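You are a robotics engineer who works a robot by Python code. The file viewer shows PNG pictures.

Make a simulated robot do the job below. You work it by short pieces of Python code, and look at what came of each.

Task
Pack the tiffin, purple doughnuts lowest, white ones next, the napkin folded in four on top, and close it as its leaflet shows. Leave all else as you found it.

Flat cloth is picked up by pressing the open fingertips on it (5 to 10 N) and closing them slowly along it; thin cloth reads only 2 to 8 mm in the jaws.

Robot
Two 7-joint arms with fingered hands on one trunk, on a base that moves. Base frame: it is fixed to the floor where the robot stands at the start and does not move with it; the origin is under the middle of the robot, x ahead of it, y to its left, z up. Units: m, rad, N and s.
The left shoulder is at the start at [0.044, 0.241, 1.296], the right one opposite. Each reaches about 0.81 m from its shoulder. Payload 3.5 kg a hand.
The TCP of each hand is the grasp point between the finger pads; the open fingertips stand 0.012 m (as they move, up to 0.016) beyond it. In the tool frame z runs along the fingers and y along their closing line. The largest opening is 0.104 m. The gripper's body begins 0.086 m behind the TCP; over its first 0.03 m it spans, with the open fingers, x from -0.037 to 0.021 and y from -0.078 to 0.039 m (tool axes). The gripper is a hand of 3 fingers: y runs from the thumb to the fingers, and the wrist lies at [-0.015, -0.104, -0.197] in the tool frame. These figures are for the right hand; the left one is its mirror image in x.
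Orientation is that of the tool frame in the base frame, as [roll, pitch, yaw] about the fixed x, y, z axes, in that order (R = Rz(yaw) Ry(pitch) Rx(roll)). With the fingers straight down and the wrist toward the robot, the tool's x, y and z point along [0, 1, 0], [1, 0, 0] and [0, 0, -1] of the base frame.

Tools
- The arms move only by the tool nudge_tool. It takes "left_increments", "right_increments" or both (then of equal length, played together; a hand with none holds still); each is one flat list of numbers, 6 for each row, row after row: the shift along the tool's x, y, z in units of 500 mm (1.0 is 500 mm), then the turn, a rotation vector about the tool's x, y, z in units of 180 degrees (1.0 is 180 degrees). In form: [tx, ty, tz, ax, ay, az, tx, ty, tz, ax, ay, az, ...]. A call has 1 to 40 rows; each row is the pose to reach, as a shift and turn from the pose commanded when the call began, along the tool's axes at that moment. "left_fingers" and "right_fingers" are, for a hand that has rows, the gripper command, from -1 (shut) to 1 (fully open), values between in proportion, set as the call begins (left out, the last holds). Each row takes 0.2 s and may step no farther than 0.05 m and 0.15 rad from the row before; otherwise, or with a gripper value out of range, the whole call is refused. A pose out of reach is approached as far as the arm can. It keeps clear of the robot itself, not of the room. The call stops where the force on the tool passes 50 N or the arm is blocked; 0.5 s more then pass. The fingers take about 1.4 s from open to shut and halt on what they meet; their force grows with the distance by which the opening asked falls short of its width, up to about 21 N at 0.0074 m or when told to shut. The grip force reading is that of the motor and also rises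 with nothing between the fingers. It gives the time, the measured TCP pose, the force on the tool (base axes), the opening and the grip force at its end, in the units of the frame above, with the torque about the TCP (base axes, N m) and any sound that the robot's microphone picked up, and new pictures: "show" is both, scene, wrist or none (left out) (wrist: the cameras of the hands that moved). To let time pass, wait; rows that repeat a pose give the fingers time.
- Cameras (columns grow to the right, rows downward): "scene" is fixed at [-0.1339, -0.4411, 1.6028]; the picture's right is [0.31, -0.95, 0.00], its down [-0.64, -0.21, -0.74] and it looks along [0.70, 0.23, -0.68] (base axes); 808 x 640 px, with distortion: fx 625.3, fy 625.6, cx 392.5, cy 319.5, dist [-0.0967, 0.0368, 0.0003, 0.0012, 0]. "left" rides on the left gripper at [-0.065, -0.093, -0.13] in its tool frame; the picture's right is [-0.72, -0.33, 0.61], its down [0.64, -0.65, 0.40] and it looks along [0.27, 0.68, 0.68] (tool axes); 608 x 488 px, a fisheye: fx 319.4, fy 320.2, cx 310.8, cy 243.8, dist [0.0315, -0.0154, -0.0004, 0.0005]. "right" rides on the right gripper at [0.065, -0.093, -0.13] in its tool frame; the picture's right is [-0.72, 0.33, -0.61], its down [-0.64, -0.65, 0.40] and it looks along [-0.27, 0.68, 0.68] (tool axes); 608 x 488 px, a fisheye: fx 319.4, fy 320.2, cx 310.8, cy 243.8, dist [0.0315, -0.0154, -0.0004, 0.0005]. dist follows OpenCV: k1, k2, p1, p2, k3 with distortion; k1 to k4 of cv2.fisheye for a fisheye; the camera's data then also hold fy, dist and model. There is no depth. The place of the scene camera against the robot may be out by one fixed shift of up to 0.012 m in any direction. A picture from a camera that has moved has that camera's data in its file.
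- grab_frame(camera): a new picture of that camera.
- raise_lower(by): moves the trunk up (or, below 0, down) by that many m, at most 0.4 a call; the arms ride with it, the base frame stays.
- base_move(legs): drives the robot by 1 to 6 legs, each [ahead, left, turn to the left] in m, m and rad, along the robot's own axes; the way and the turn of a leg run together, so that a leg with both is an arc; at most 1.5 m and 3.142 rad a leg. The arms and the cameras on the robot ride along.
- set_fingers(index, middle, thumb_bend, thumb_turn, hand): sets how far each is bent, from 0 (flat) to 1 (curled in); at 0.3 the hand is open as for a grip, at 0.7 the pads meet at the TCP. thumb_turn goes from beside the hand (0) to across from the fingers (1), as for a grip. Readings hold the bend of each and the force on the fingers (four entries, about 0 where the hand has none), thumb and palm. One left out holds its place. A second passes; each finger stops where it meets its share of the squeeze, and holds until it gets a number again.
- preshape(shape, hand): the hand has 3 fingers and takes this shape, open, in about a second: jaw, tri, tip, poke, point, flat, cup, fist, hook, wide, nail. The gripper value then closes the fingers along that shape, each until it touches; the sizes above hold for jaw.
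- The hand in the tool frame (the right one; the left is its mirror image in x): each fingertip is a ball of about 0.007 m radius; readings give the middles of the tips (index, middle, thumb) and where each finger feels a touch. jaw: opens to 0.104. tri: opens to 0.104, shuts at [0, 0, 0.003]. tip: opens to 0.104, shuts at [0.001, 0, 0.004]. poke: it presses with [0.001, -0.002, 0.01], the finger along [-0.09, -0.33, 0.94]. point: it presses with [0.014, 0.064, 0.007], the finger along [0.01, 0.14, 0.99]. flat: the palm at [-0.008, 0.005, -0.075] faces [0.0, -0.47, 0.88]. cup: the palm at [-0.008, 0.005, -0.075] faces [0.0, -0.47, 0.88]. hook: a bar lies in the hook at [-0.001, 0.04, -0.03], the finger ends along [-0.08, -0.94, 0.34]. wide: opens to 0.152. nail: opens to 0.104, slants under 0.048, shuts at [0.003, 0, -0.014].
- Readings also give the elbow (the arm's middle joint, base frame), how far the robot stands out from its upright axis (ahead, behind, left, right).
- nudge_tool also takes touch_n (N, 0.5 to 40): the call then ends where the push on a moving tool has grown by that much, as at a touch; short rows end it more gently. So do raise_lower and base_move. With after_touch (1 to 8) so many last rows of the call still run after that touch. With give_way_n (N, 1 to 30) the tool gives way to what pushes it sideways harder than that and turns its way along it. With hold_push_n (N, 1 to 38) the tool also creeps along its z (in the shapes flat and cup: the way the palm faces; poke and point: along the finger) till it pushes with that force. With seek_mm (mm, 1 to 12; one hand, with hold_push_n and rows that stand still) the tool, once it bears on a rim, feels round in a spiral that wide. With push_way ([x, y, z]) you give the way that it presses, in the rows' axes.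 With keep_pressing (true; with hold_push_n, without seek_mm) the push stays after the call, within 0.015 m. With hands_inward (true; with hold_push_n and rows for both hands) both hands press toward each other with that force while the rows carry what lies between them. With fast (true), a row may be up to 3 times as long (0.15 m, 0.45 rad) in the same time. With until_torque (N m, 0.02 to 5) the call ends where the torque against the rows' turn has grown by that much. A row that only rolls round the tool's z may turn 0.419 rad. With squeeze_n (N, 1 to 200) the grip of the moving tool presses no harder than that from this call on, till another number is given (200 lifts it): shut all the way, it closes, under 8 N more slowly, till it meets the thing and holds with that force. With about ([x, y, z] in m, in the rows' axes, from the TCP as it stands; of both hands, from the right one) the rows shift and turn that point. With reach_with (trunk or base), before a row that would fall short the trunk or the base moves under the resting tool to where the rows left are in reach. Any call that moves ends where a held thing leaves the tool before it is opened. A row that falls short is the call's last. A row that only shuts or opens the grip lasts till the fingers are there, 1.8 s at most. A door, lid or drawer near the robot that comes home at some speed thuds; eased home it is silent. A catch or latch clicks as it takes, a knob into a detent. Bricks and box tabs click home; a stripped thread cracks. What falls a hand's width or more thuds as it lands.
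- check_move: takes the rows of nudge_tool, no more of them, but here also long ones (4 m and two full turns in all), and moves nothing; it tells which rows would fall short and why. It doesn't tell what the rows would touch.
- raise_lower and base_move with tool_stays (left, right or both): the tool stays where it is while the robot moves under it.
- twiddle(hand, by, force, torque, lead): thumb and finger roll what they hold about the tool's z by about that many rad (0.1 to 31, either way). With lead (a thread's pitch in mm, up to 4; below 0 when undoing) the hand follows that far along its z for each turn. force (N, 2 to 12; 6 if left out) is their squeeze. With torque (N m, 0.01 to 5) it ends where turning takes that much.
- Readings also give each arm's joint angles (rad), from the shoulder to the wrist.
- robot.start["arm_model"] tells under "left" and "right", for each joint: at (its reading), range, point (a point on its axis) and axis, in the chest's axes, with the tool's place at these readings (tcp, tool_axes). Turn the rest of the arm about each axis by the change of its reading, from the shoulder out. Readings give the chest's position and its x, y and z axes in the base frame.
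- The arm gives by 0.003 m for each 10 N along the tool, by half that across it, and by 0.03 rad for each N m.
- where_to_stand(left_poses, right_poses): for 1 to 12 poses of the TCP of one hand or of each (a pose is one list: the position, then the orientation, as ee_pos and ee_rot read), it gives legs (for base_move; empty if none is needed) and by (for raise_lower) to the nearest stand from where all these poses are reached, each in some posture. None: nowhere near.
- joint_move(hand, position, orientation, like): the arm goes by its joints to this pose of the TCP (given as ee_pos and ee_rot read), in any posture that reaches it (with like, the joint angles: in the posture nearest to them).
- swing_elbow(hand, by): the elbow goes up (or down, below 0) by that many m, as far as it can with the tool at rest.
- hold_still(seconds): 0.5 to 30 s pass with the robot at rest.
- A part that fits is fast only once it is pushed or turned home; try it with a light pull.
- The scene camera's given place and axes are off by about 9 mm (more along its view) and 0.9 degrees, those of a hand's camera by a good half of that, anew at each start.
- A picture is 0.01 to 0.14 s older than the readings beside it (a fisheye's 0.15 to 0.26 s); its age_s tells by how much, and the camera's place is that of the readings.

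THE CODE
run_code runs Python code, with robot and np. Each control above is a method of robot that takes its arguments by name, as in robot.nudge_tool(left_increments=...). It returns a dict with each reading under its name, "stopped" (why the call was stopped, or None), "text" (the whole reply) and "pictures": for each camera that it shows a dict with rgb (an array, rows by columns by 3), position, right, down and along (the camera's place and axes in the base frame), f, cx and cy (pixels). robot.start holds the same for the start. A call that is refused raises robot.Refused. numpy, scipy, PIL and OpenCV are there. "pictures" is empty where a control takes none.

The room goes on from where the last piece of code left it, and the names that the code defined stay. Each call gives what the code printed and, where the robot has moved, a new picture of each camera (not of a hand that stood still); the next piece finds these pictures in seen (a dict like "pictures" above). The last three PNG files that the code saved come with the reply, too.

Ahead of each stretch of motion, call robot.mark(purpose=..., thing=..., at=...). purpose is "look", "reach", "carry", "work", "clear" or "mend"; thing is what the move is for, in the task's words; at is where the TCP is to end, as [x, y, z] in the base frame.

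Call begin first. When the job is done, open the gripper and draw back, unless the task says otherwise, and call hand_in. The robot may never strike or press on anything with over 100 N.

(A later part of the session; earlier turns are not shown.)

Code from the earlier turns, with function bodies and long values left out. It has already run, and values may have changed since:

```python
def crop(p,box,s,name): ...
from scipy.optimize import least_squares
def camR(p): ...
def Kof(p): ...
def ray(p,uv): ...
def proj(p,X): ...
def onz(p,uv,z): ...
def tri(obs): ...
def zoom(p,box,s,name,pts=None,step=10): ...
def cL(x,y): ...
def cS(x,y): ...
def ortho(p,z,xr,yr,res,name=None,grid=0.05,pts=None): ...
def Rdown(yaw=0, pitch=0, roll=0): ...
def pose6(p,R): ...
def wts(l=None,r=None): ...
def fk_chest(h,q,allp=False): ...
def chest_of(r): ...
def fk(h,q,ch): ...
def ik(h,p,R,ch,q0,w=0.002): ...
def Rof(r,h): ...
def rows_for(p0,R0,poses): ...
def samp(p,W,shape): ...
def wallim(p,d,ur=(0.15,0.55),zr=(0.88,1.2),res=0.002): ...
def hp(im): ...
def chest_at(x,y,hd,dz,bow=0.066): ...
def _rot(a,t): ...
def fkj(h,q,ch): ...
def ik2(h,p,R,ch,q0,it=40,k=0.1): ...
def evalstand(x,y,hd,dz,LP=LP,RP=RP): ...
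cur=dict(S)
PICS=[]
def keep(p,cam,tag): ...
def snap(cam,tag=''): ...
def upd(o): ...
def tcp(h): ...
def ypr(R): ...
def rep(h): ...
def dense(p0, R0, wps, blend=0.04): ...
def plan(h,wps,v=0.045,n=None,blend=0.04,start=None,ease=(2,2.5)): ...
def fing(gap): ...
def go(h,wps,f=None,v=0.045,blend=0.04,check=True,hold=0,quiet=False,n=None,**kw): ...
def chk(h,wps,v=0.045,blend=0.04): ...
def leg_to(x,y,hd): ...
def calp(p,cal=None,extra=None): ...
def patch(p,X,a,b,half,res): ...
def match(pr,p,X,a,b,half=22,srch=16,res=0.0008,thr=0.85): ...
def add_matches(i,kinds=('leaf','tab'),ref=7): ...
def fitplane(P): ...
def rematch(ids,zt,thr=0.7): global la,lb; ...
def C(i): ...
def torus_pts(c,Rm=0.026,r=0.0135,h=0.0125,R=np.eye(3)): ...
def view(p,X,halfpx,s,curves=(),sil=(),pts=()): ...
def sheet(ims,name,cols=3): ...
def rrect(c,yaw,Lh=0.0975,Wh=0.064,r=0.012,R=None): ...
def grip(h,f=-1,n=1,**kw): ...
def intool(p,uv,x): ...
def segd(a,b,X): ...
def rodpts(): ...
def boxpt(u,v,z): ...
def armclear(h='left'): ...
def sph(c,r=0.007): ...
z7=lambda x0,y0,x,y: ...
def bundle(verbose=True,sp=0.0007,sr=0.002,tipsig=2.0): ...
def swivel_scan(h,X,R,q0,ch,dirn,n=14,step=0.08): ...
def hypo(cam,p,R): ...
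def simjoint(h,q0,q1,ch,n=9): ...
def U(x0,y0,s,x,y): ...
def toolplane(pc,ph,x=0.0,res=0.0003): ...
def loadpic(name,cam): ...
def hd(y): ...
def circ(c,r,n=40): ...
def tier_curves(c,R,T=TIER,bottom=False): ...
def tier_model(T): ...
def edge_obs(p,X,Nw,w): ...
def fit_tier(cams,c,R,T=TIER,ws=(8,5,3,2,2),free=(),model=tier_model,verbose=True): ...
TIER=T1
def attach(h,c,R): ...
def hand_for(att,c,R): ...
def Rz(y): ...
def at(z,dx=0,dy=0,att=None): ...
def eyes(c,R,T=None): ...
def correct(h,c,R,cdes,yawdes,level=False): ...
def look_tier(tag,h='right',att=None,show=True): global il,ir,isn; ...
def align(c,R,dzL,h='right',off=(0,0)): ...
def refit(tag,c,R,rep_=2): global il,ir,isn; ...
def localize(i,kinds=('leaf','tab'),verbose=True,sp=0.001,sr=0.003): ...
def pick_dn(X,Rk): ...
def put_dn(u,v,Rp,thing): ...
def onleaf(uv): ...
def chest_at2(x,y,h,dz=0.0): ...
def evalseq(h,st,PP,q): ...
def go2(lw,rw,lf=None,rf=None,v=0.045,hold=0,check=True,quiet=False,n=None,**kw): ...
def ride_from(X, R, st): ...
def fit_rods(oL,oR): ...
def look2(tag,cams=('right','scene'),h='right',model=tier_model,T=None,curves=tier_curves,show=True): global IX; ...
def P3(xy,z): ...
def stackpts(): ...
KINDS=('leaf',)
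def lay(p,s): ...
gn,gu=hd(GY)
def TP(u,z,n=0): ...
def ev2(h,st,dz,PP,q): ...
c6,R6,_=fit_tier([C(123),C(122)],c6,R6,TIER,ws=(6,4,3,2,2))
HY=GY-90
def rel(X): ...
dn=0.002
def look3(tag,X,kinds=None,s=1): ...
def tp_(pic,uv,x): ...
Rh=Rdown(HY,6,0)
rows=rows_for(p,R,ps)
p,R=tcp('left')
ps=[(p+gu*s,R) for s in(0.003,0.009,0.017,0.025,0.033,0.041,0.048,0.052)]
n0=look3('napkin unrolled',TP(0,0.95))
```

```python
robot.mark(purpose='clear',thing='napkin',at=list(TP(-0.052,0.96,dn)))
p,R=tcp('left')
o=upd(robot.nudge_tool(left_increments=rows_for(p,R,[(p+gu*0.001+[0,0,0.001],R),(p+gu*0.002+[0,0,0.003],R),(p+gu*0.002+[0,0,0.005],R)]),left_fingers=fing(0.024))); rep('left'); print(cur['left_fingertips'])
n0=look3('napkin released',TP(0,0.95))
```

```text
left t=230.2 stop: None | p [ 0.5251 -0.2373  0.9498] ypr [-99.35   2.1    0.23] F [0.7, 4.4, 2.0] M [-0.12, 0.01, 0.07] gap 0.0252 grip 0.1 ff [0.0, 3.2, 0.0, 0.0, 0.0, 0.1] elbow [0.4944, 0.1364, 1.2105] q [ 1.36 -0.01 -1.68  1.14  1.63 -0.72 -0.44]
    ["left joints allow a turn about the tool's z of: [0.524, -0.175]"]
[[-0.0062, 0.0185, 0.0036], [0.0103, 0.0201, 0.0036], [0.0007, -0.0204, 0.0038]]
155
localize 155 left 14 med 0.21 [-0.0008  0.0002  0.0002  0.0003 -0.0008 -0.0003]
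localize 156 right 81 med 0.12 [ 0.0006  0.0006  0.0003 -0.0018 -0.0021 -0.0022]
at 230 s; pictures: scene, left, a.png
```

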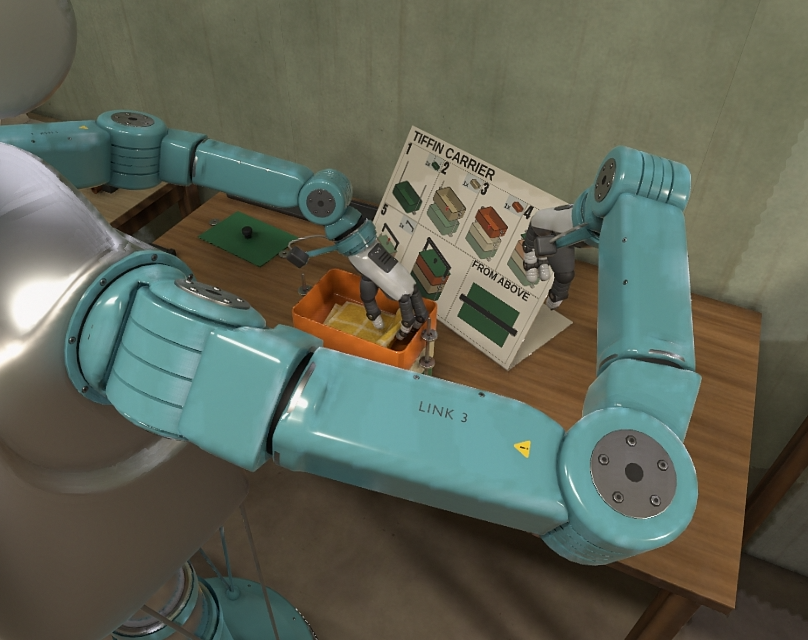

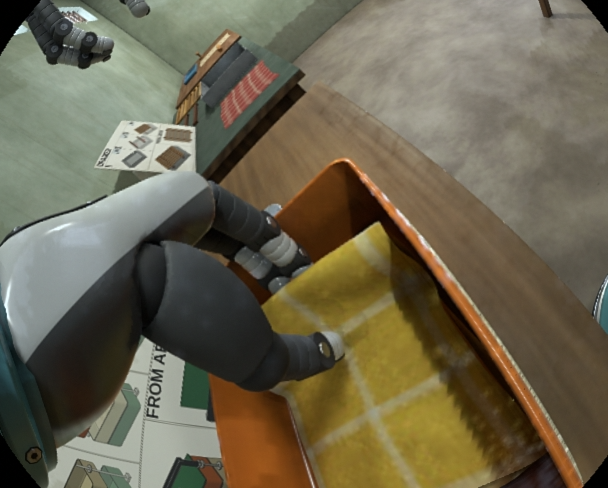

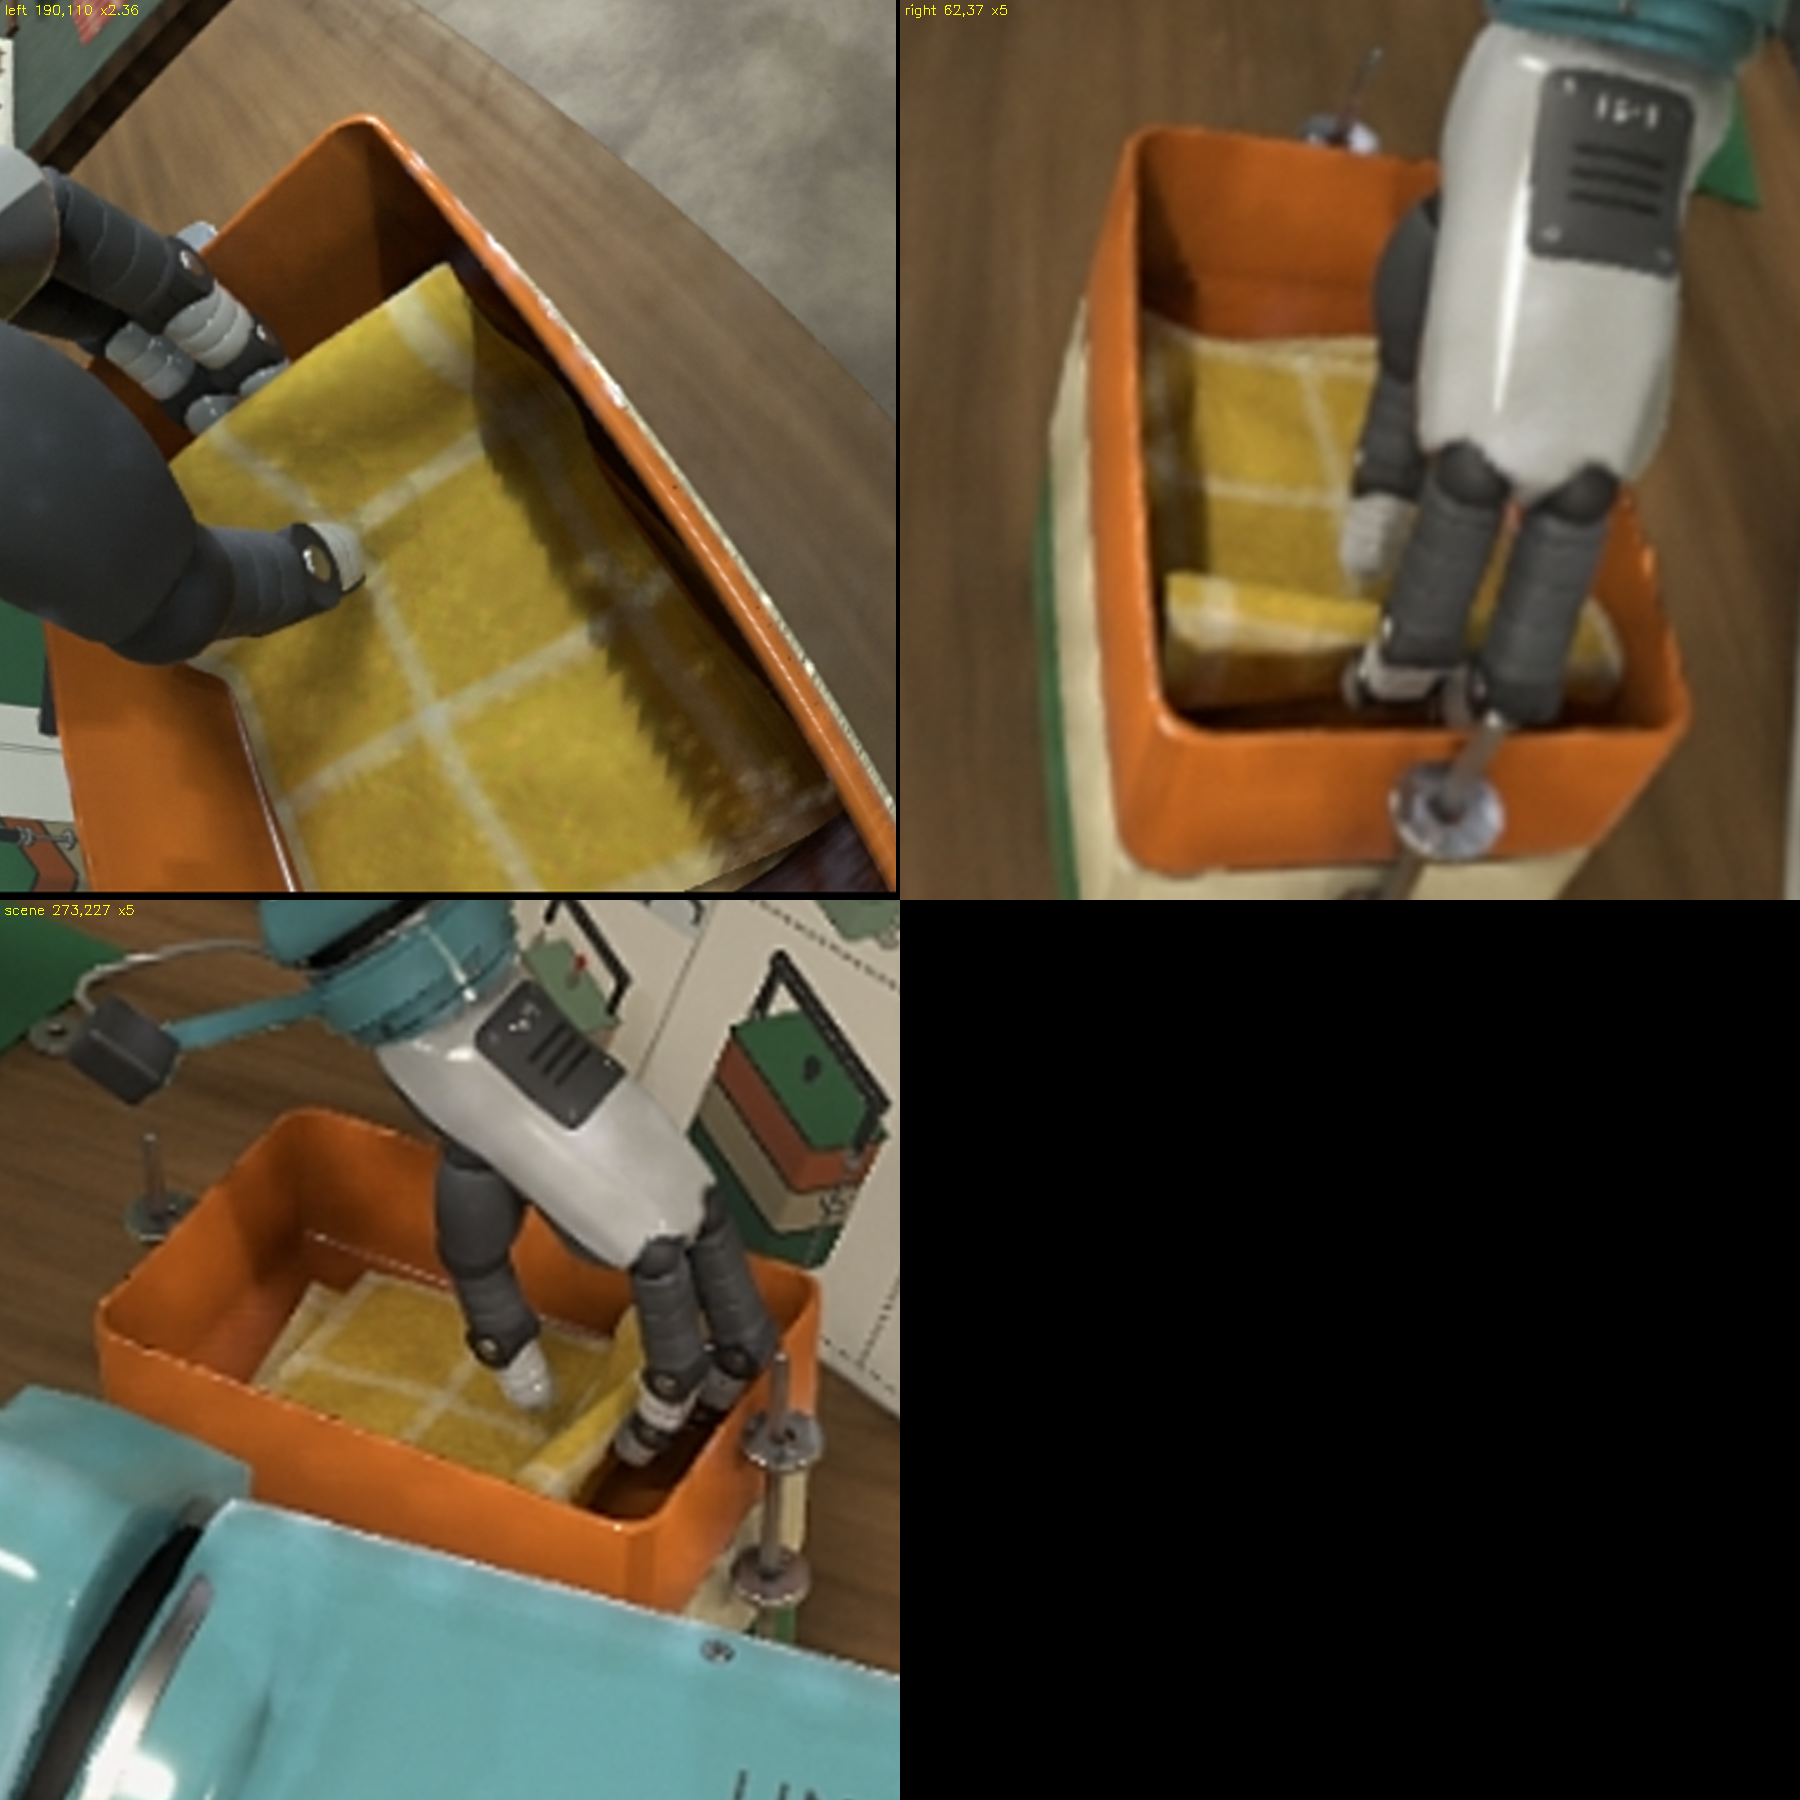

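```python
p,R=tcp('left')
robot.mark(purpose='clear',thing='napkin',at=list(p+gu*0.01+[0,0,0.09]))
go('left',[(p+gu*0.003+[0,0,0.003],Rdown(HY,8,0),0.003),(p+gu*0.0+[0,0,0.03],Rdown(HY,12,0),0.02),(p+gu*0.012+[0,0,0.09],Rdown(HY,10,0))],v=0.025)
n0=look3('napkin in',TP(0,0.95))
c7,R7,_=fit_tier([C(n0+1),C(n0+2),C(n0)],c6,R6,TIER,ws=(8,6,4,3,2,2))
```

```text
left t=232.2 stop: None | p [ 0.5269 -0.2264  1.04  ] ypr [-99.29   9.89  -0.29] F [-0.4, 0.1, 0.3] M [0.03, 0.02, -0.01] gap 0.0249 grip 0.1 ff [0.0, 0.0, 0.0, 0.0, 0.2, 0.1] elbow [0.5143, 0.1809, 1.2448] q [ 1.48  0.15 -1.61  1.39  1.7  -0.7  -0.36]
    ["left joints allow a turn about the tool's z of: [0.873, -0.175]"]
158
localize 158 left 30 med 0.10 [-0.0007  0.0006 -0.0009  0.0013  0.0023  0.0012]
localize 159 right 82 med 0.12 [ 0.0005  0.0006  0.0002 -0.0018 -0.0017 -0.0023]
fit c [ 0.5324 -0.1914  0.9731] yaw,pitch,roll [-9.53  0.29  0.02] n [63, 67, 47] med 0.23 {}
at 232 s; pictures: scene, left, a.png
```

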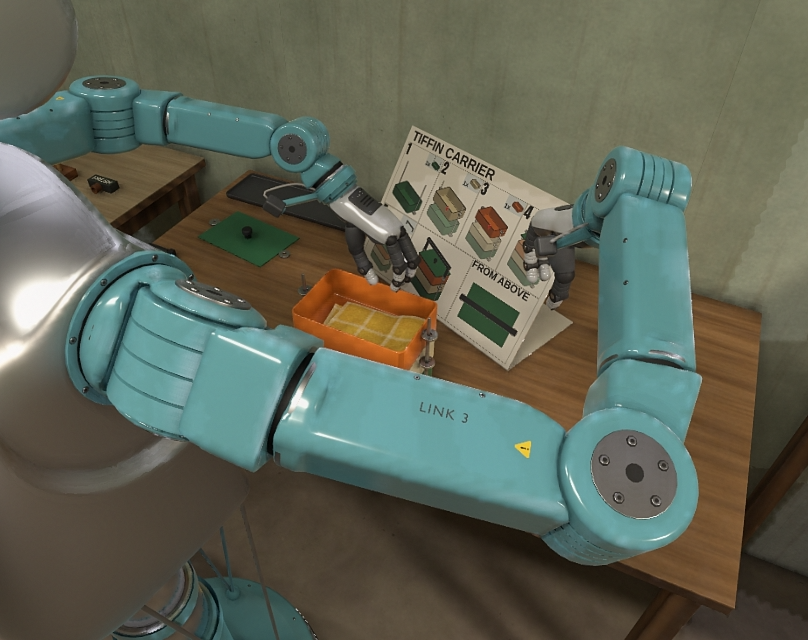

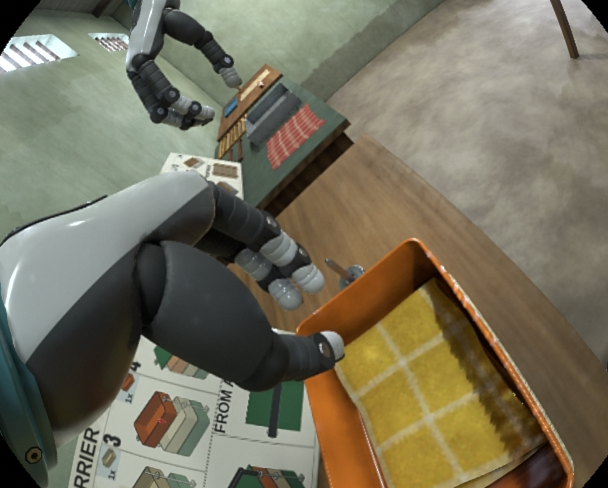

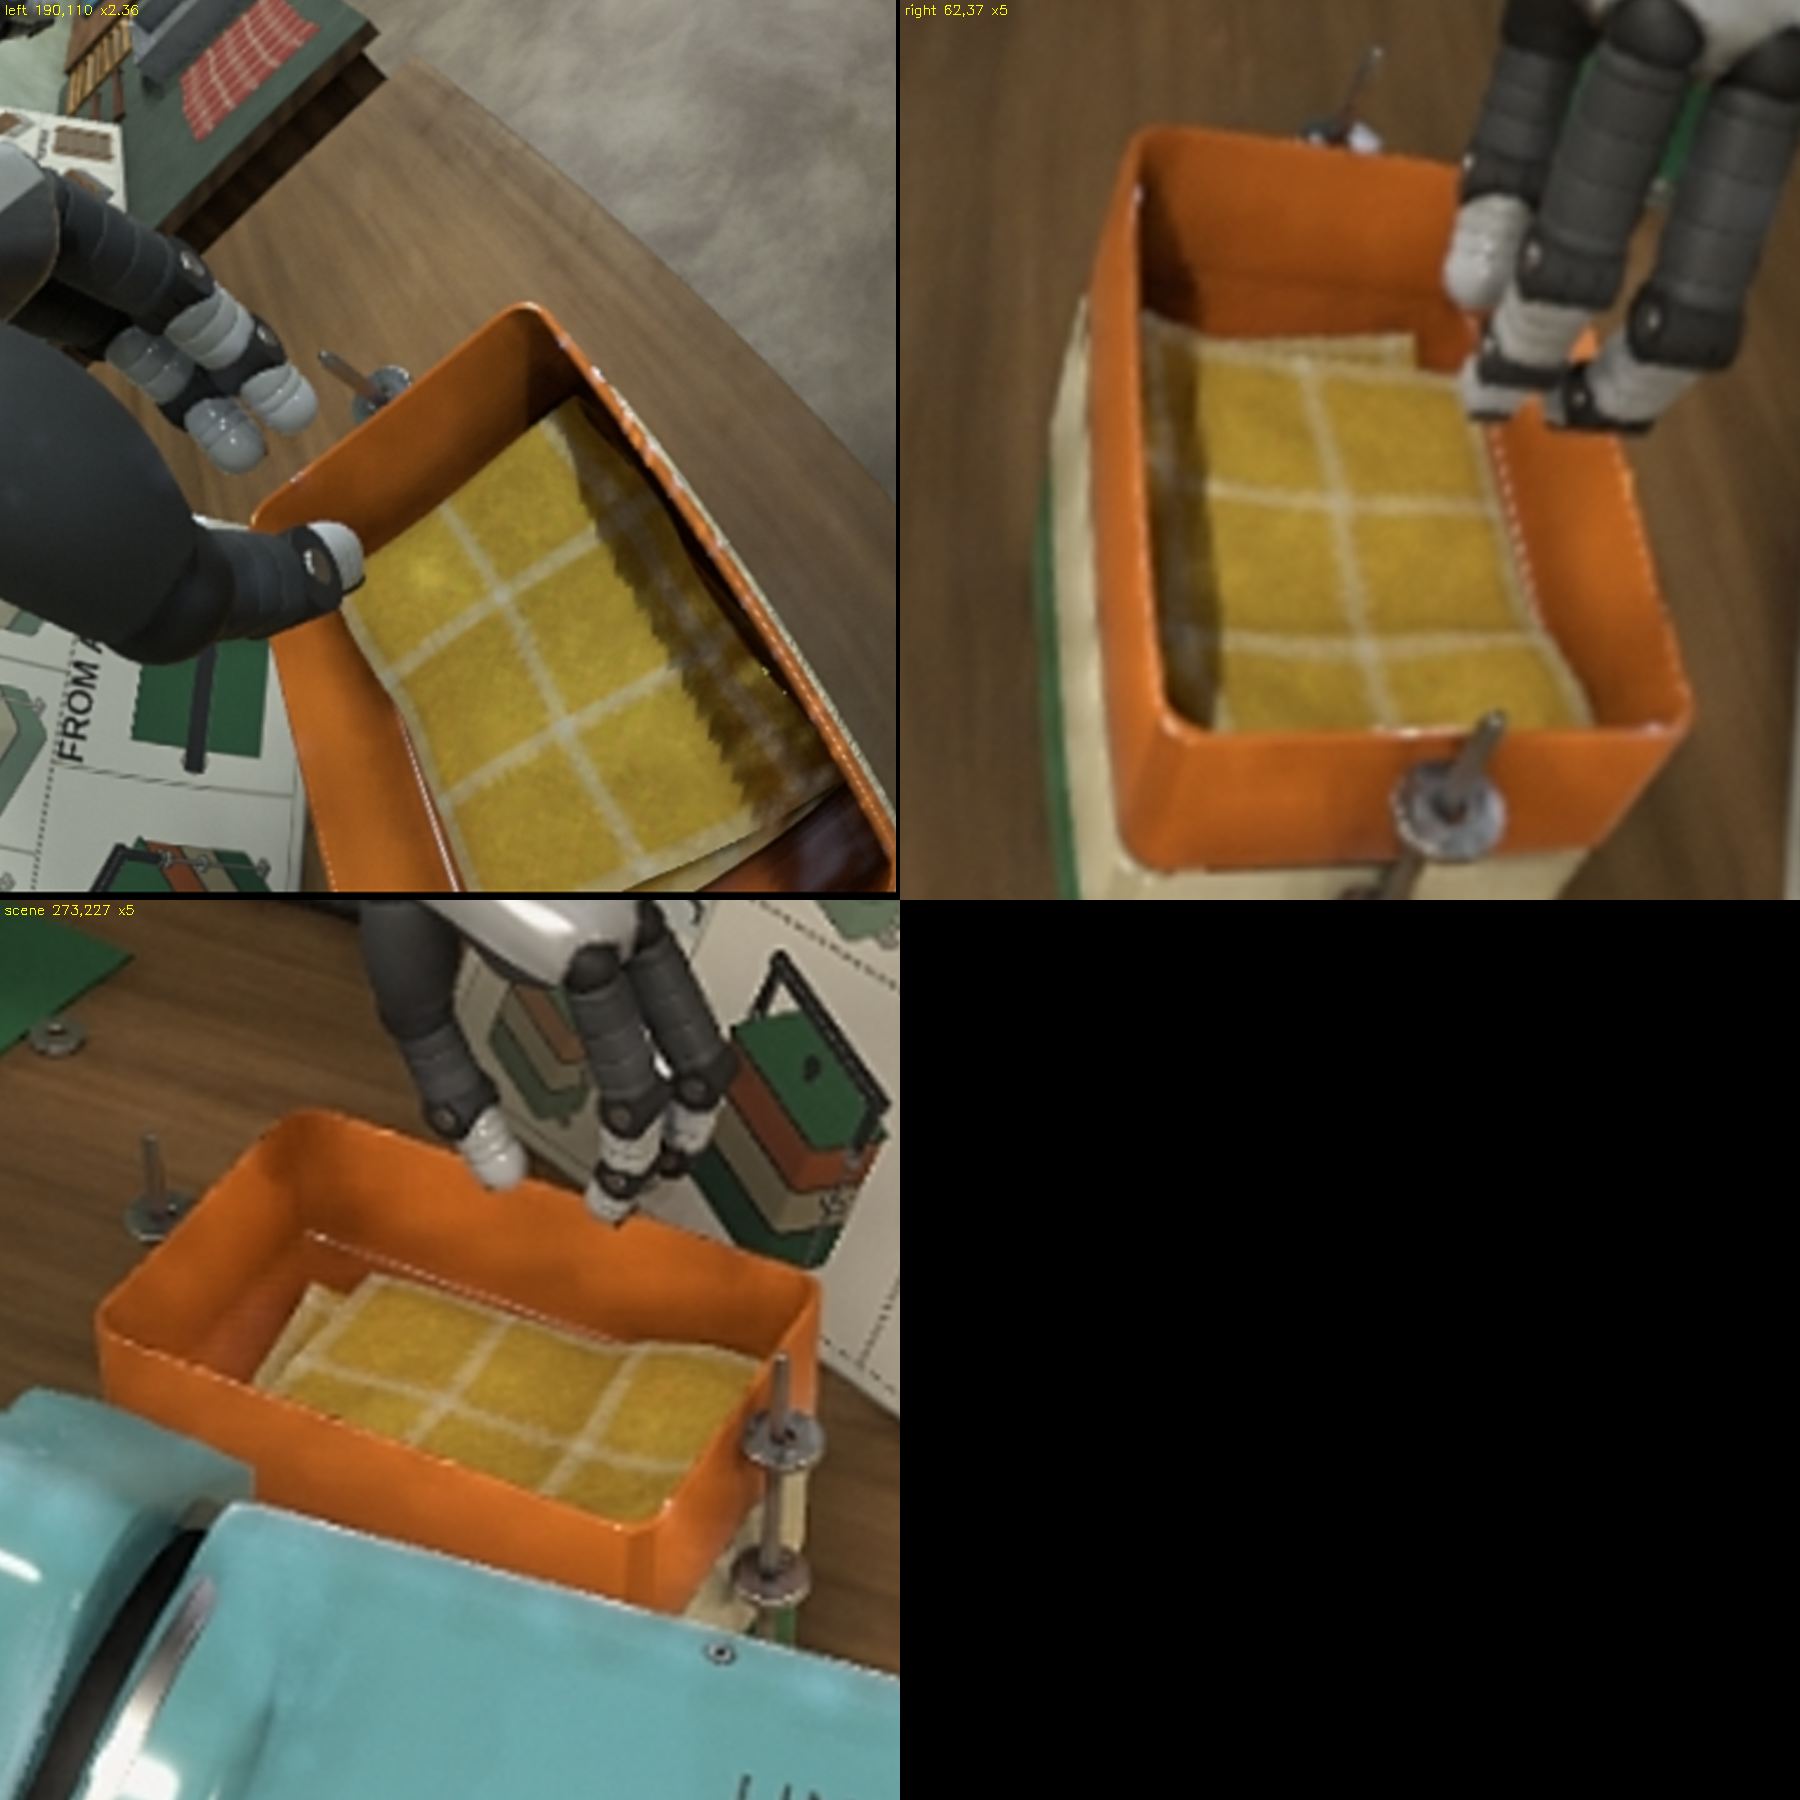

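```python
print([(k,PICS[k].get('cam'),PICS[k].get('tag')) for k in range(105,len(PICS))])
L_,R_,S_=C(158),C(159),C(160)
RODL,RODR,GC,GY=fit_rods([(R_,U(62,37,5,478,50)),(S_,U(273,227,5,150,237))],[(L_,U(190,110,2.36,324,356)),(R_,U(62,37,5,596,716)),(S_,U(273,227,5,781,455))])
gn,gu=hd(GY)
for i in(112,113): localize(i,kinds=KINDS)
LC=np.array([0.847,0.207,0.81])
sheet([view(C(i),LC,(90,70),5) for i in(106,112,113,107,108)]+[view(C(160),LC,(54,42),8.33)],'a.png',2)
```

```text
[(105, 'scene', 'after orange'), (106, 'left', 'after orange'), (107, 'left', 'above napkin'), (108, 'right', 'above napkin'), (109, 'scene', 'above napkin'), (110, 'left', 'pinch1'), (111, 'right', 'pinch1'), (112, 'left', 'napkin hanging'), (113, 'right', 'napkin hanging'), (114, 'scene', 'napkin hanging'), (115, 'left', 'napkin laid'), (116, 'right', 'napkin laid'), (117, 'scene', 'napkin laid'), (118, 'left', 'napkin half'), (119, 'right', 'napkin half'), (120, 'scene', 'napkin half'), (121, 'left', 'strip'), (122, 'scene', 'strip'), (123, 'right', 'strip'), (124, 'left', 'strip2'), (125, 'right', 'strip2'), (126, 'scene', 'strip2'), (127, 'left', 'over strip'), (128, 'left', 'pinch2a'), (129, 'left', 'pinch2'), (130, 'right', 'pinch2'), (131, 'left', 'hang4'), (132, 'right', 'hang4'), (133, 'scene', 'hang4'), (134, 'left', 'napkin over tier'), (135, 'right', 'napkin over tier'), (136, 'scene', 'napkin over tier'), (137, 'left', 'napkin laying'), (138, 'right', 'napkin laying'), (139, 'scene', 'napkin laying'), (140, 'left', 'napkin laying2'), (141, 'right', 'napkin laying2'), (142, 'scene', 'napkin laying2'), (143, 'left', 'napkin laying3'), (144, 'right', 'napkin laying3'), (145, 'scene', 'napkin laying3'), (146, 'left', 'napkin pressed'), (147, 'right', 'napkin pressed'), (148, 'scene', 'napkin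 pressed'), (149, 'left', 'napkin slid'), (150, 'right', 'napkin slid'), (151, 'scene', 'napkin slid'), (152, 'left', 'napkin unrolled'), (153, 'right', 'napkin unrolled'), (154, 'scene', 'napkin unrolled'), (155, 'left', 'napkin released'), (156, 'right', 'napkin released'), (157, 'scene', 'napkin released'), (158, 'left', 'napkin in'), (159, 'right', 'napkin in'), (160, 'scene', 'napkin in')]
rods [ 0.5318 -0.19    0.9976 -9.664 ] [-0.5  0.1  0.1 -0.7  0.5  0.4 -0.2  0.   0.5 -0.2]
localize 112 few 2
localize 113 right 14 med 0.12 [ 0.0002 -0.      0.0002  0.0001 -0.0006  0.0001]
at 232 s; pictures: none, as the robot has not moved
```

```python
ims=[view(C(i),LC,(90,65),5) for i in(106,112,113,107,108)]+[view(C(160),LC,(54,39),8.33)]
sheet(ims[:4],'a.png',2); sheet(ims[4:],'b.png',2)
```

```text
at 232 s; pictures: a.png, b.png
```

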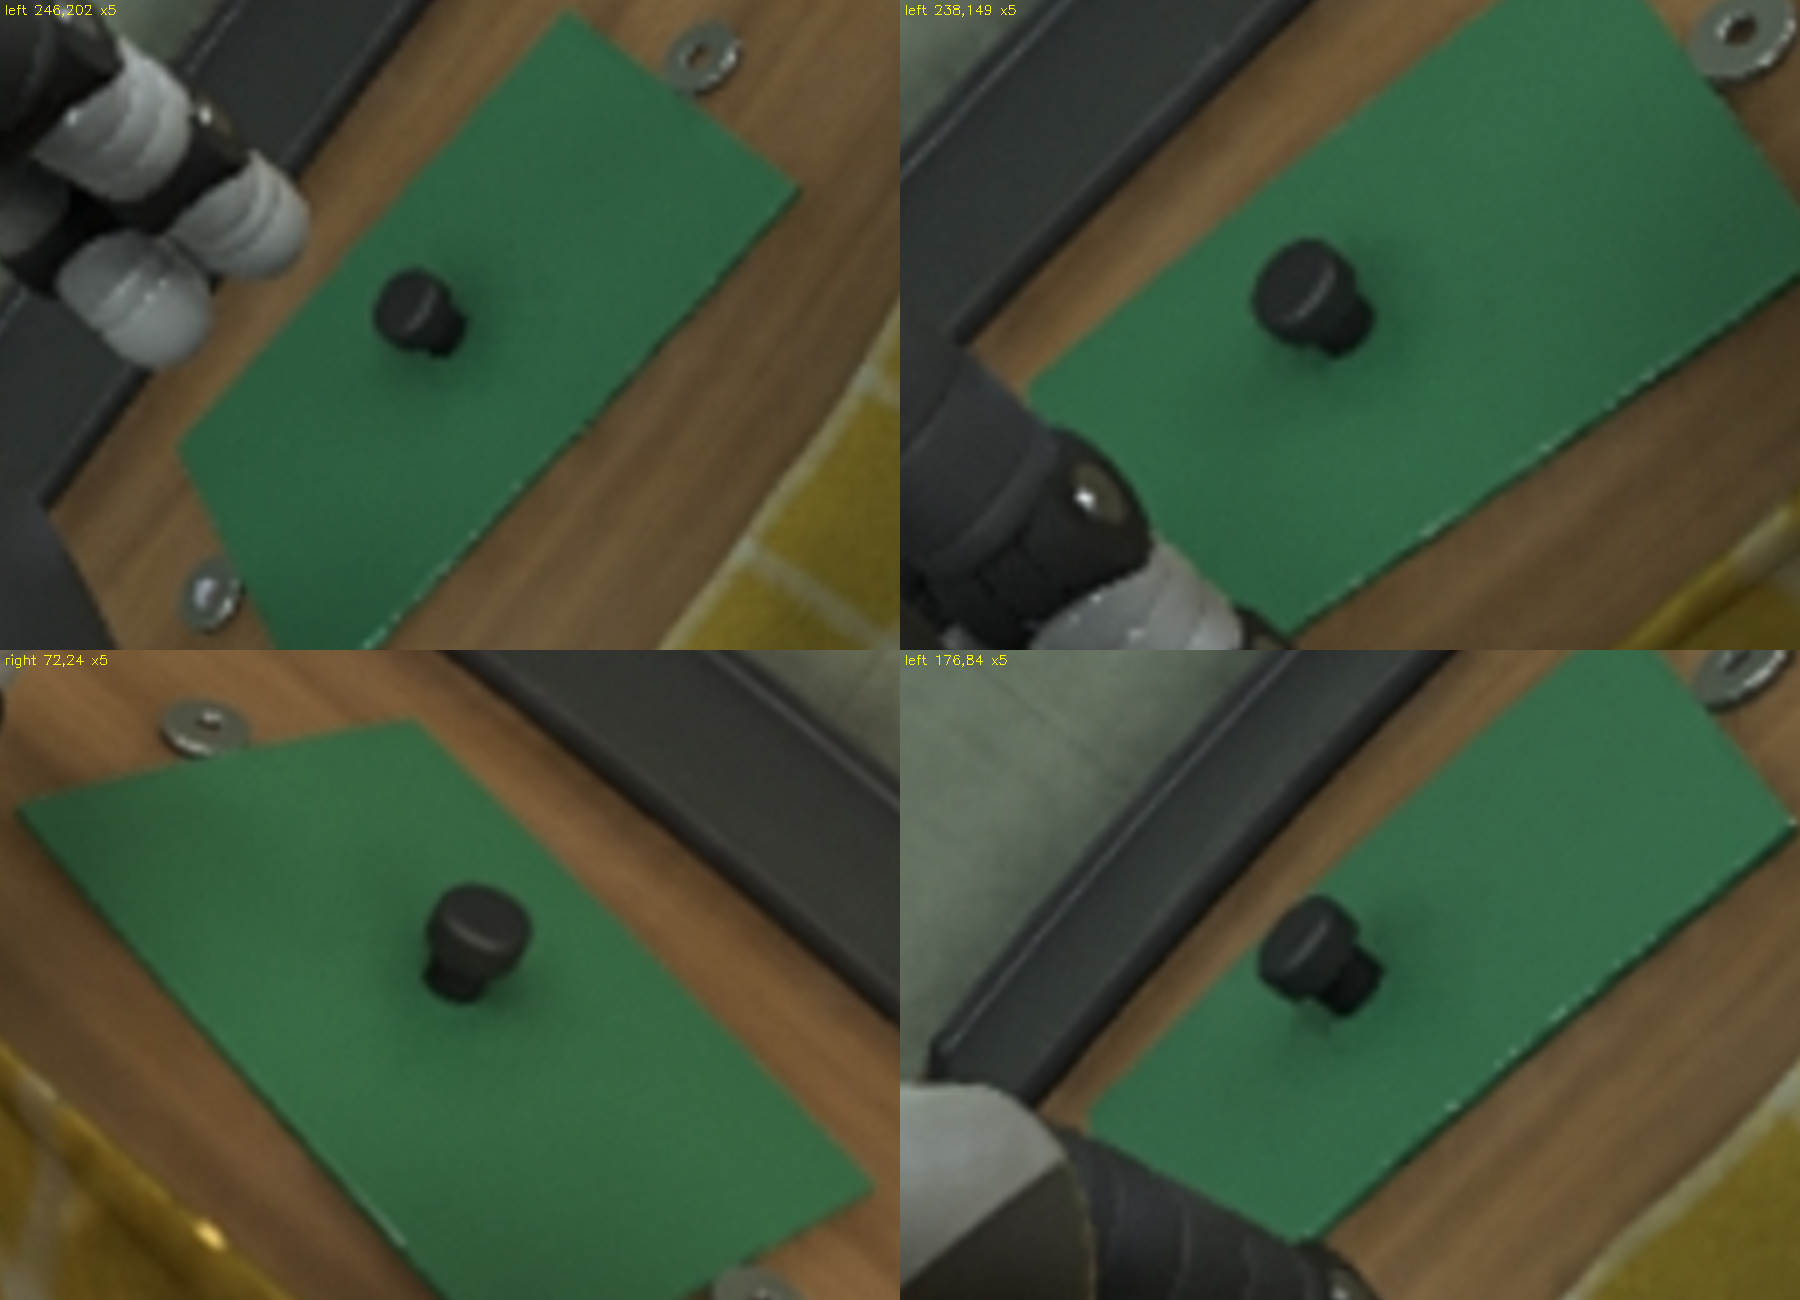

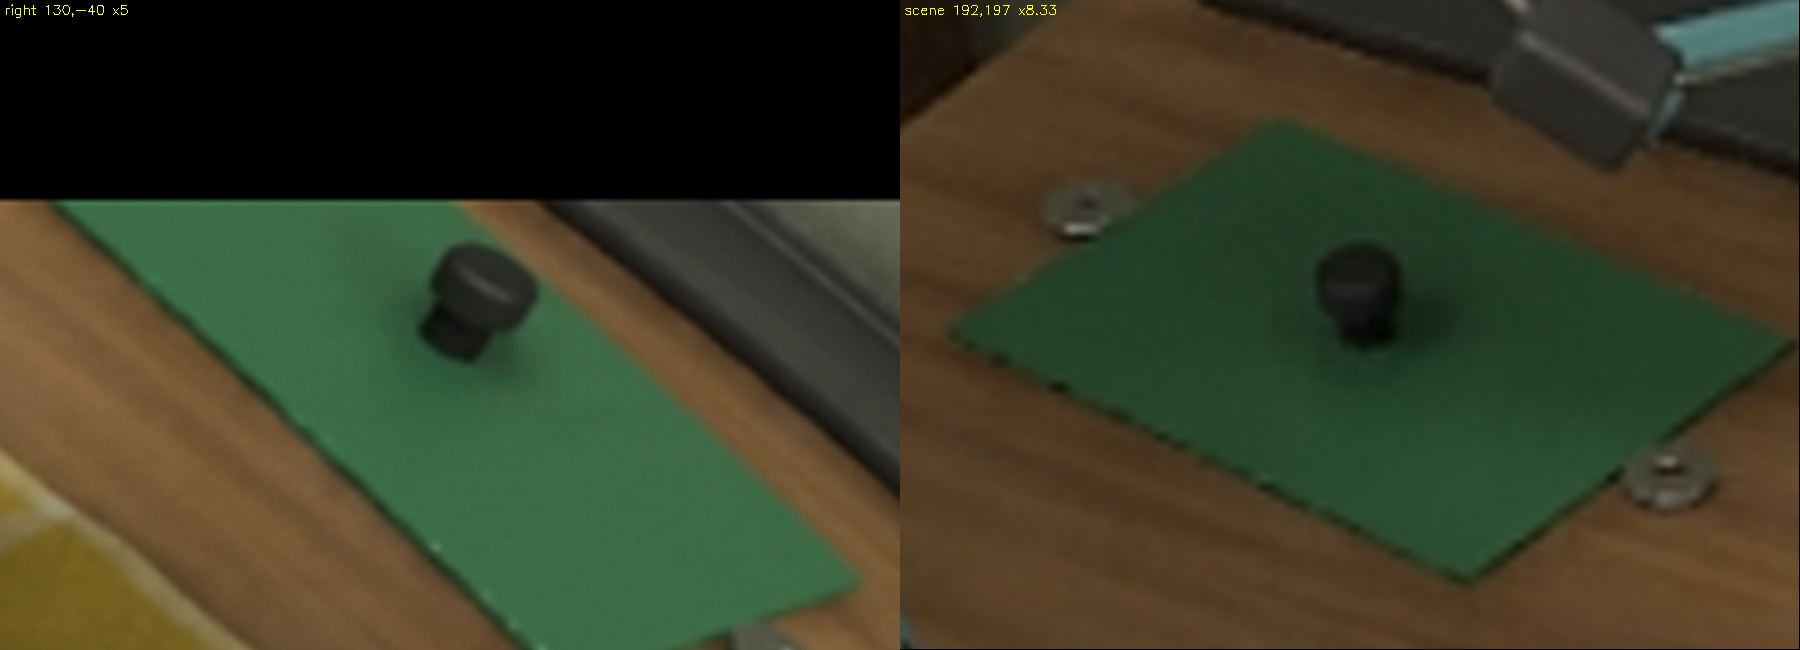

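```python
obs=[(106,246,202,5,[('FR',570,8),('NR',800,186),('FL',177,448),('ER',702,56),('EL',209,593)]),(113,72,24,5,[('NL',18,158),('FL',413,67),('FR',875,540),('EL',206,74)]),(112,238,149,5,[('FL',128,385),('ER',843,29)]),(107,176,84,5,[('FL',187,463),('NR',893,173)]),(108,130,-40,5,[('FR',860,580)]),(160,192,197,8.33,[('NL',48,328),('FL',383,116),('FR',897,342),('NR',568,578),('EL',187,206),('ER',770,472)])]
def lidpt(k,x):
    n,u=hd(x[3]); c=x[:3]; a,b,ez,e=x[4:8]
    return {'FR':c-a*u+b*n,'NR':c-a*u-b*n,'FL':c+a*u+b*n,'NL':c+a*u-b*n,'EL':c+e*u+[0,0,ez],'ER':c-e*u+[0,0,ez]}[k]
CC={i:C(i) for i,*_ in obs}
def f(x): return np.concatenate([proj(CC[i],lidpt(k,x))-np.array(U(x0,y0,s,a,b)) for i,x0,y0,s,pts in obs for k,a,b in pts])
s=least_squares(f,[0.847,0.207,0.805,-15,0.0975,0.064,0,0.11],x_scale=[.001]*3+[.5]+[.001]*4); print(s.x.round(4),s.fun.round(1)); LX=s.x
print(TIER)
```

```text
[  0.854    0.2077   0.8028 -16.7409   0.0973   0.0633   0.0008   0.1103] [-0.4  0.3 -0.3  0.2 -0.  -0.2 -0.4 -0.4 -0.4  0.2  0.1 -0.4  0.2  0.7  0.3 -0.6  0.3  0.1  0.2  0.9  0.3  0.8  0.5 -0.3  0.2 -0.2  0.8  0.5 -0.2
  0.2 -0.5  0.2 -0.4 -0.1 -0.2  0.2 -0.4 -0.3  0.1 -0.1]
{'Lh': np.float64(0.09774762842768865), 'Wh': np.float64(0.06375865770909406), 'ez': np.float64(-0.007700293693644581), 'er': np.float64(0.012161355651777584), 'H': 0.057}
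at 232 s; pictures: none, as the robot has not moved
```

```python
LC=LX[:3].copy(); LY=LX[3]
def cyl(c,r,z0,z1,R=np.eye(3)): return np.array(c)+np.vstack([circ((0,0,z0),r),circ((0,0,z1),r)])@R.T
def knob(c,R=np.eye(3),rh=0.012,z0=0.0145,z1=0.025,rs=0.007): return [cyl(c,rh,z0,z1,R),cyl(c,rs,0,z0,R)]
sheet([view(C(i),LC+[0,0,0.012],(22,22),14,sil=knob(LC)) for i in(106,112,113,107,108)]+[view(C(160),LC+[0,0,0.012],(14,14),22,sil=knob(LC))],'a.png',3)
```

```text
at 232 s; pictures: a.png
```

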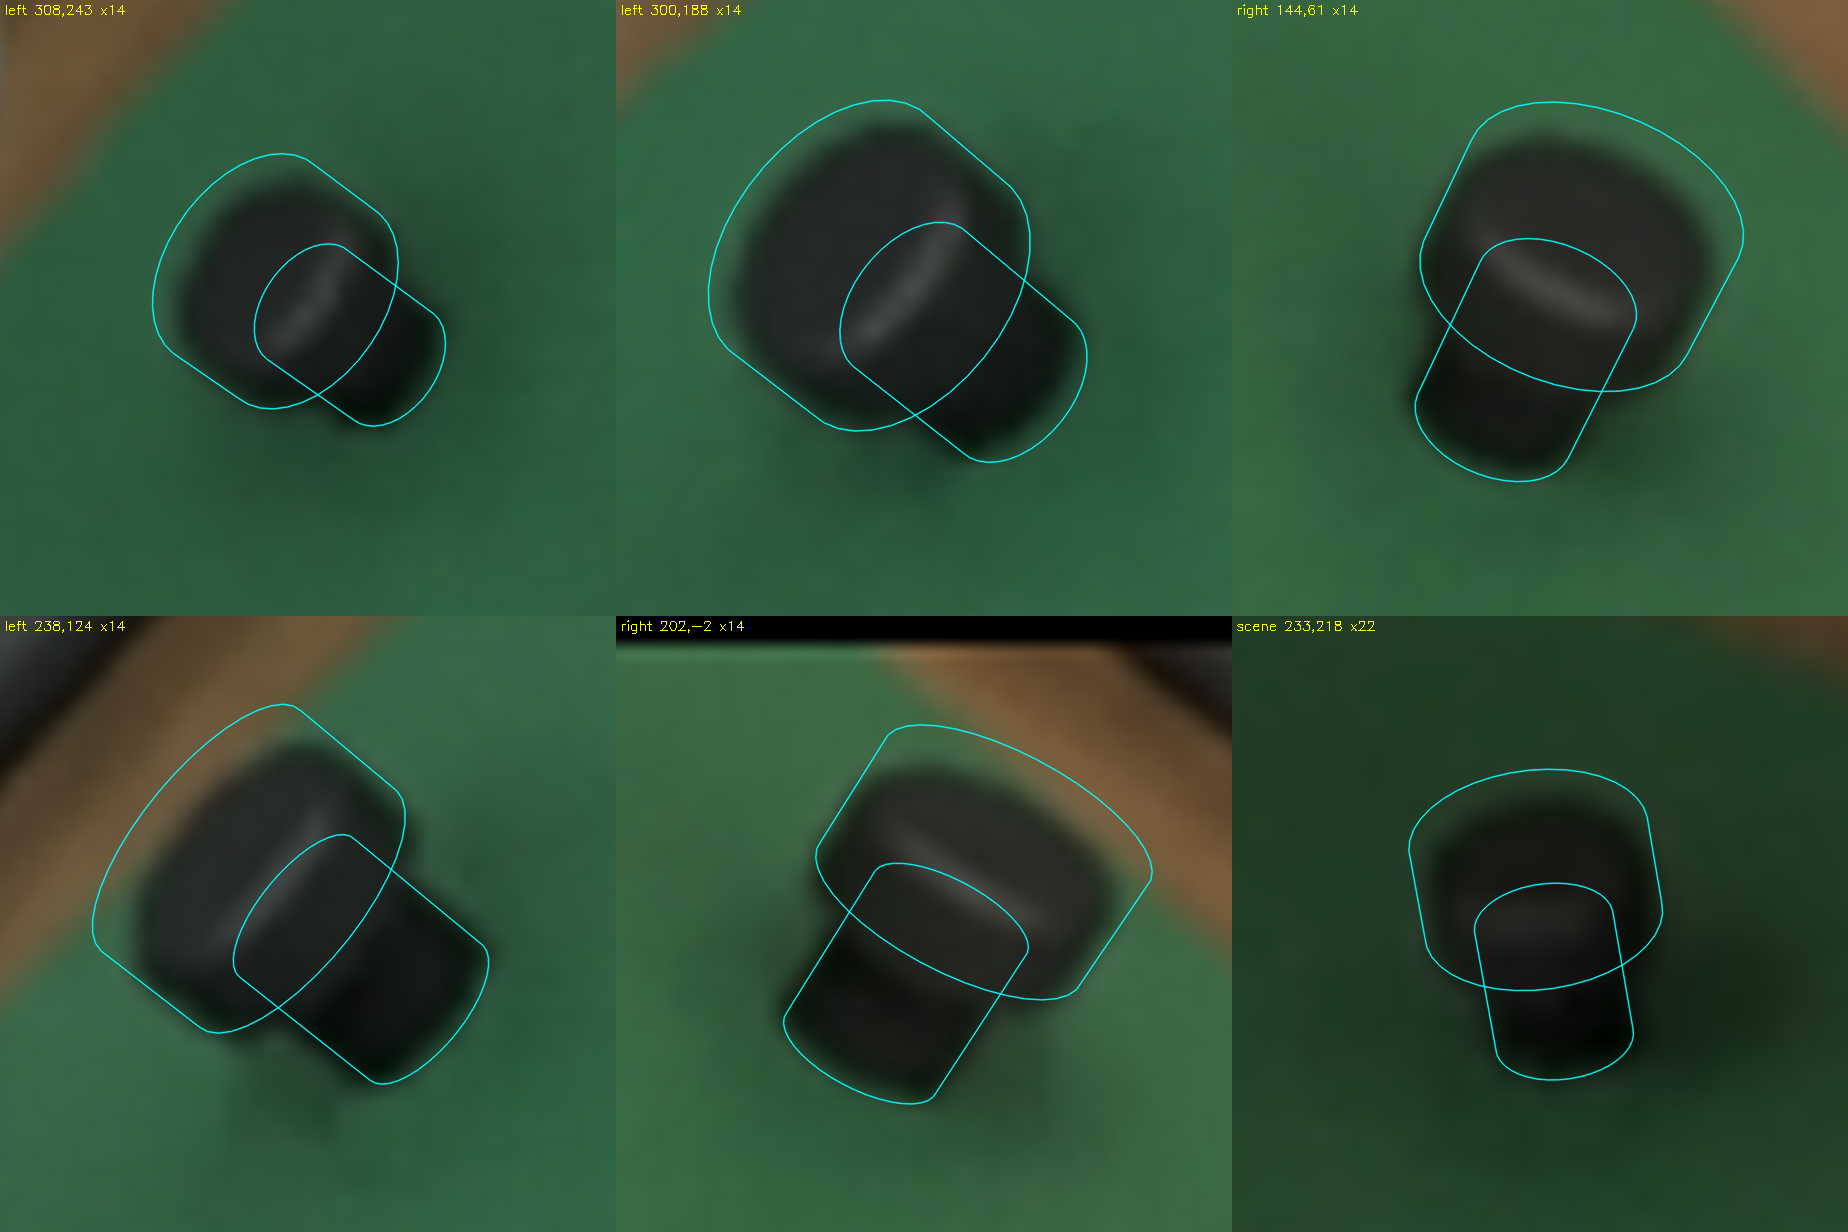

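```python
HC=np.array([0.635,0.37,0.806])
cands=[]
for i in range(len(PICS)):
    try: p=C(i)
    except Exception as e: continue
    X=np.array([[0.52,0.37,0.806],[0.75,0.335,0.806],[0.53,0.42,0.806],[0.76,0.385,0.806]]); uv=proj(p,X); H,W=p['rgb'].shape[:2]
    ins=((uv[:,0]>0)&(uv[:,0]<W)&(uv[:,1]>0)&(uv[:,1]<H)&((X-p['position'])@p['along']>0))
    if ins.sum()>=2 and p['cam']!='scene': cands.append((i,p['cam'],int(ins.sum()),round(np.linalg.norm(HC-p['position']),2)))
print(cands)
sheet([view(C(i),HC,(150,150),2) for i in(3,5,115,124,123,0)],'a.png',3)
```

```text
[(1, 'left', 4, np.float64(0.63)), (3, 'left', 4, np.float64(0.45)), (94, 'left', 2, np.float64(0.36)), (106, 'left', 2, np.float64(0.36)), (107, 'left', 2, np.float64(0.25)), (110, 'left', 2, np.float64(0.24)), (112, 'left', 2, np.float64(0.3)), (113, 'right', 2, np.float64(0.36)), (115, 'left', 4, np.float64(0.29)), (118, 'left', 4, np.float64(0.3)), (121, 'left', 4, np.float64(0.3)), (123, 'right', 2, np.float64(0.86)), (124, 'left', 2, np.float64(0.39)), (125, 'right', 3, np.float64(0.97)), (130, 'right', 3, np.float64(0.97)), (132, 'right', 3, np.float64(0.97)), (135, 'right', 3, np.float64(0.97)), (138, 'right', 3, np.float64(0.97)), (141, 'right', 3, np.float64(0.97)), (144, 'right', 3, np.float64(0.97)), (147, 'right', 3, np.float64(0.97)), (150, 'right', 3, np.float64(0.97)), (153, 'right', 3, np.float64(0.97)), (156, 'right', 3, np.float64(0.97)), (159, 'right', 3, np.float64(0.97))]
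at 232 s; pictures: a.png
```

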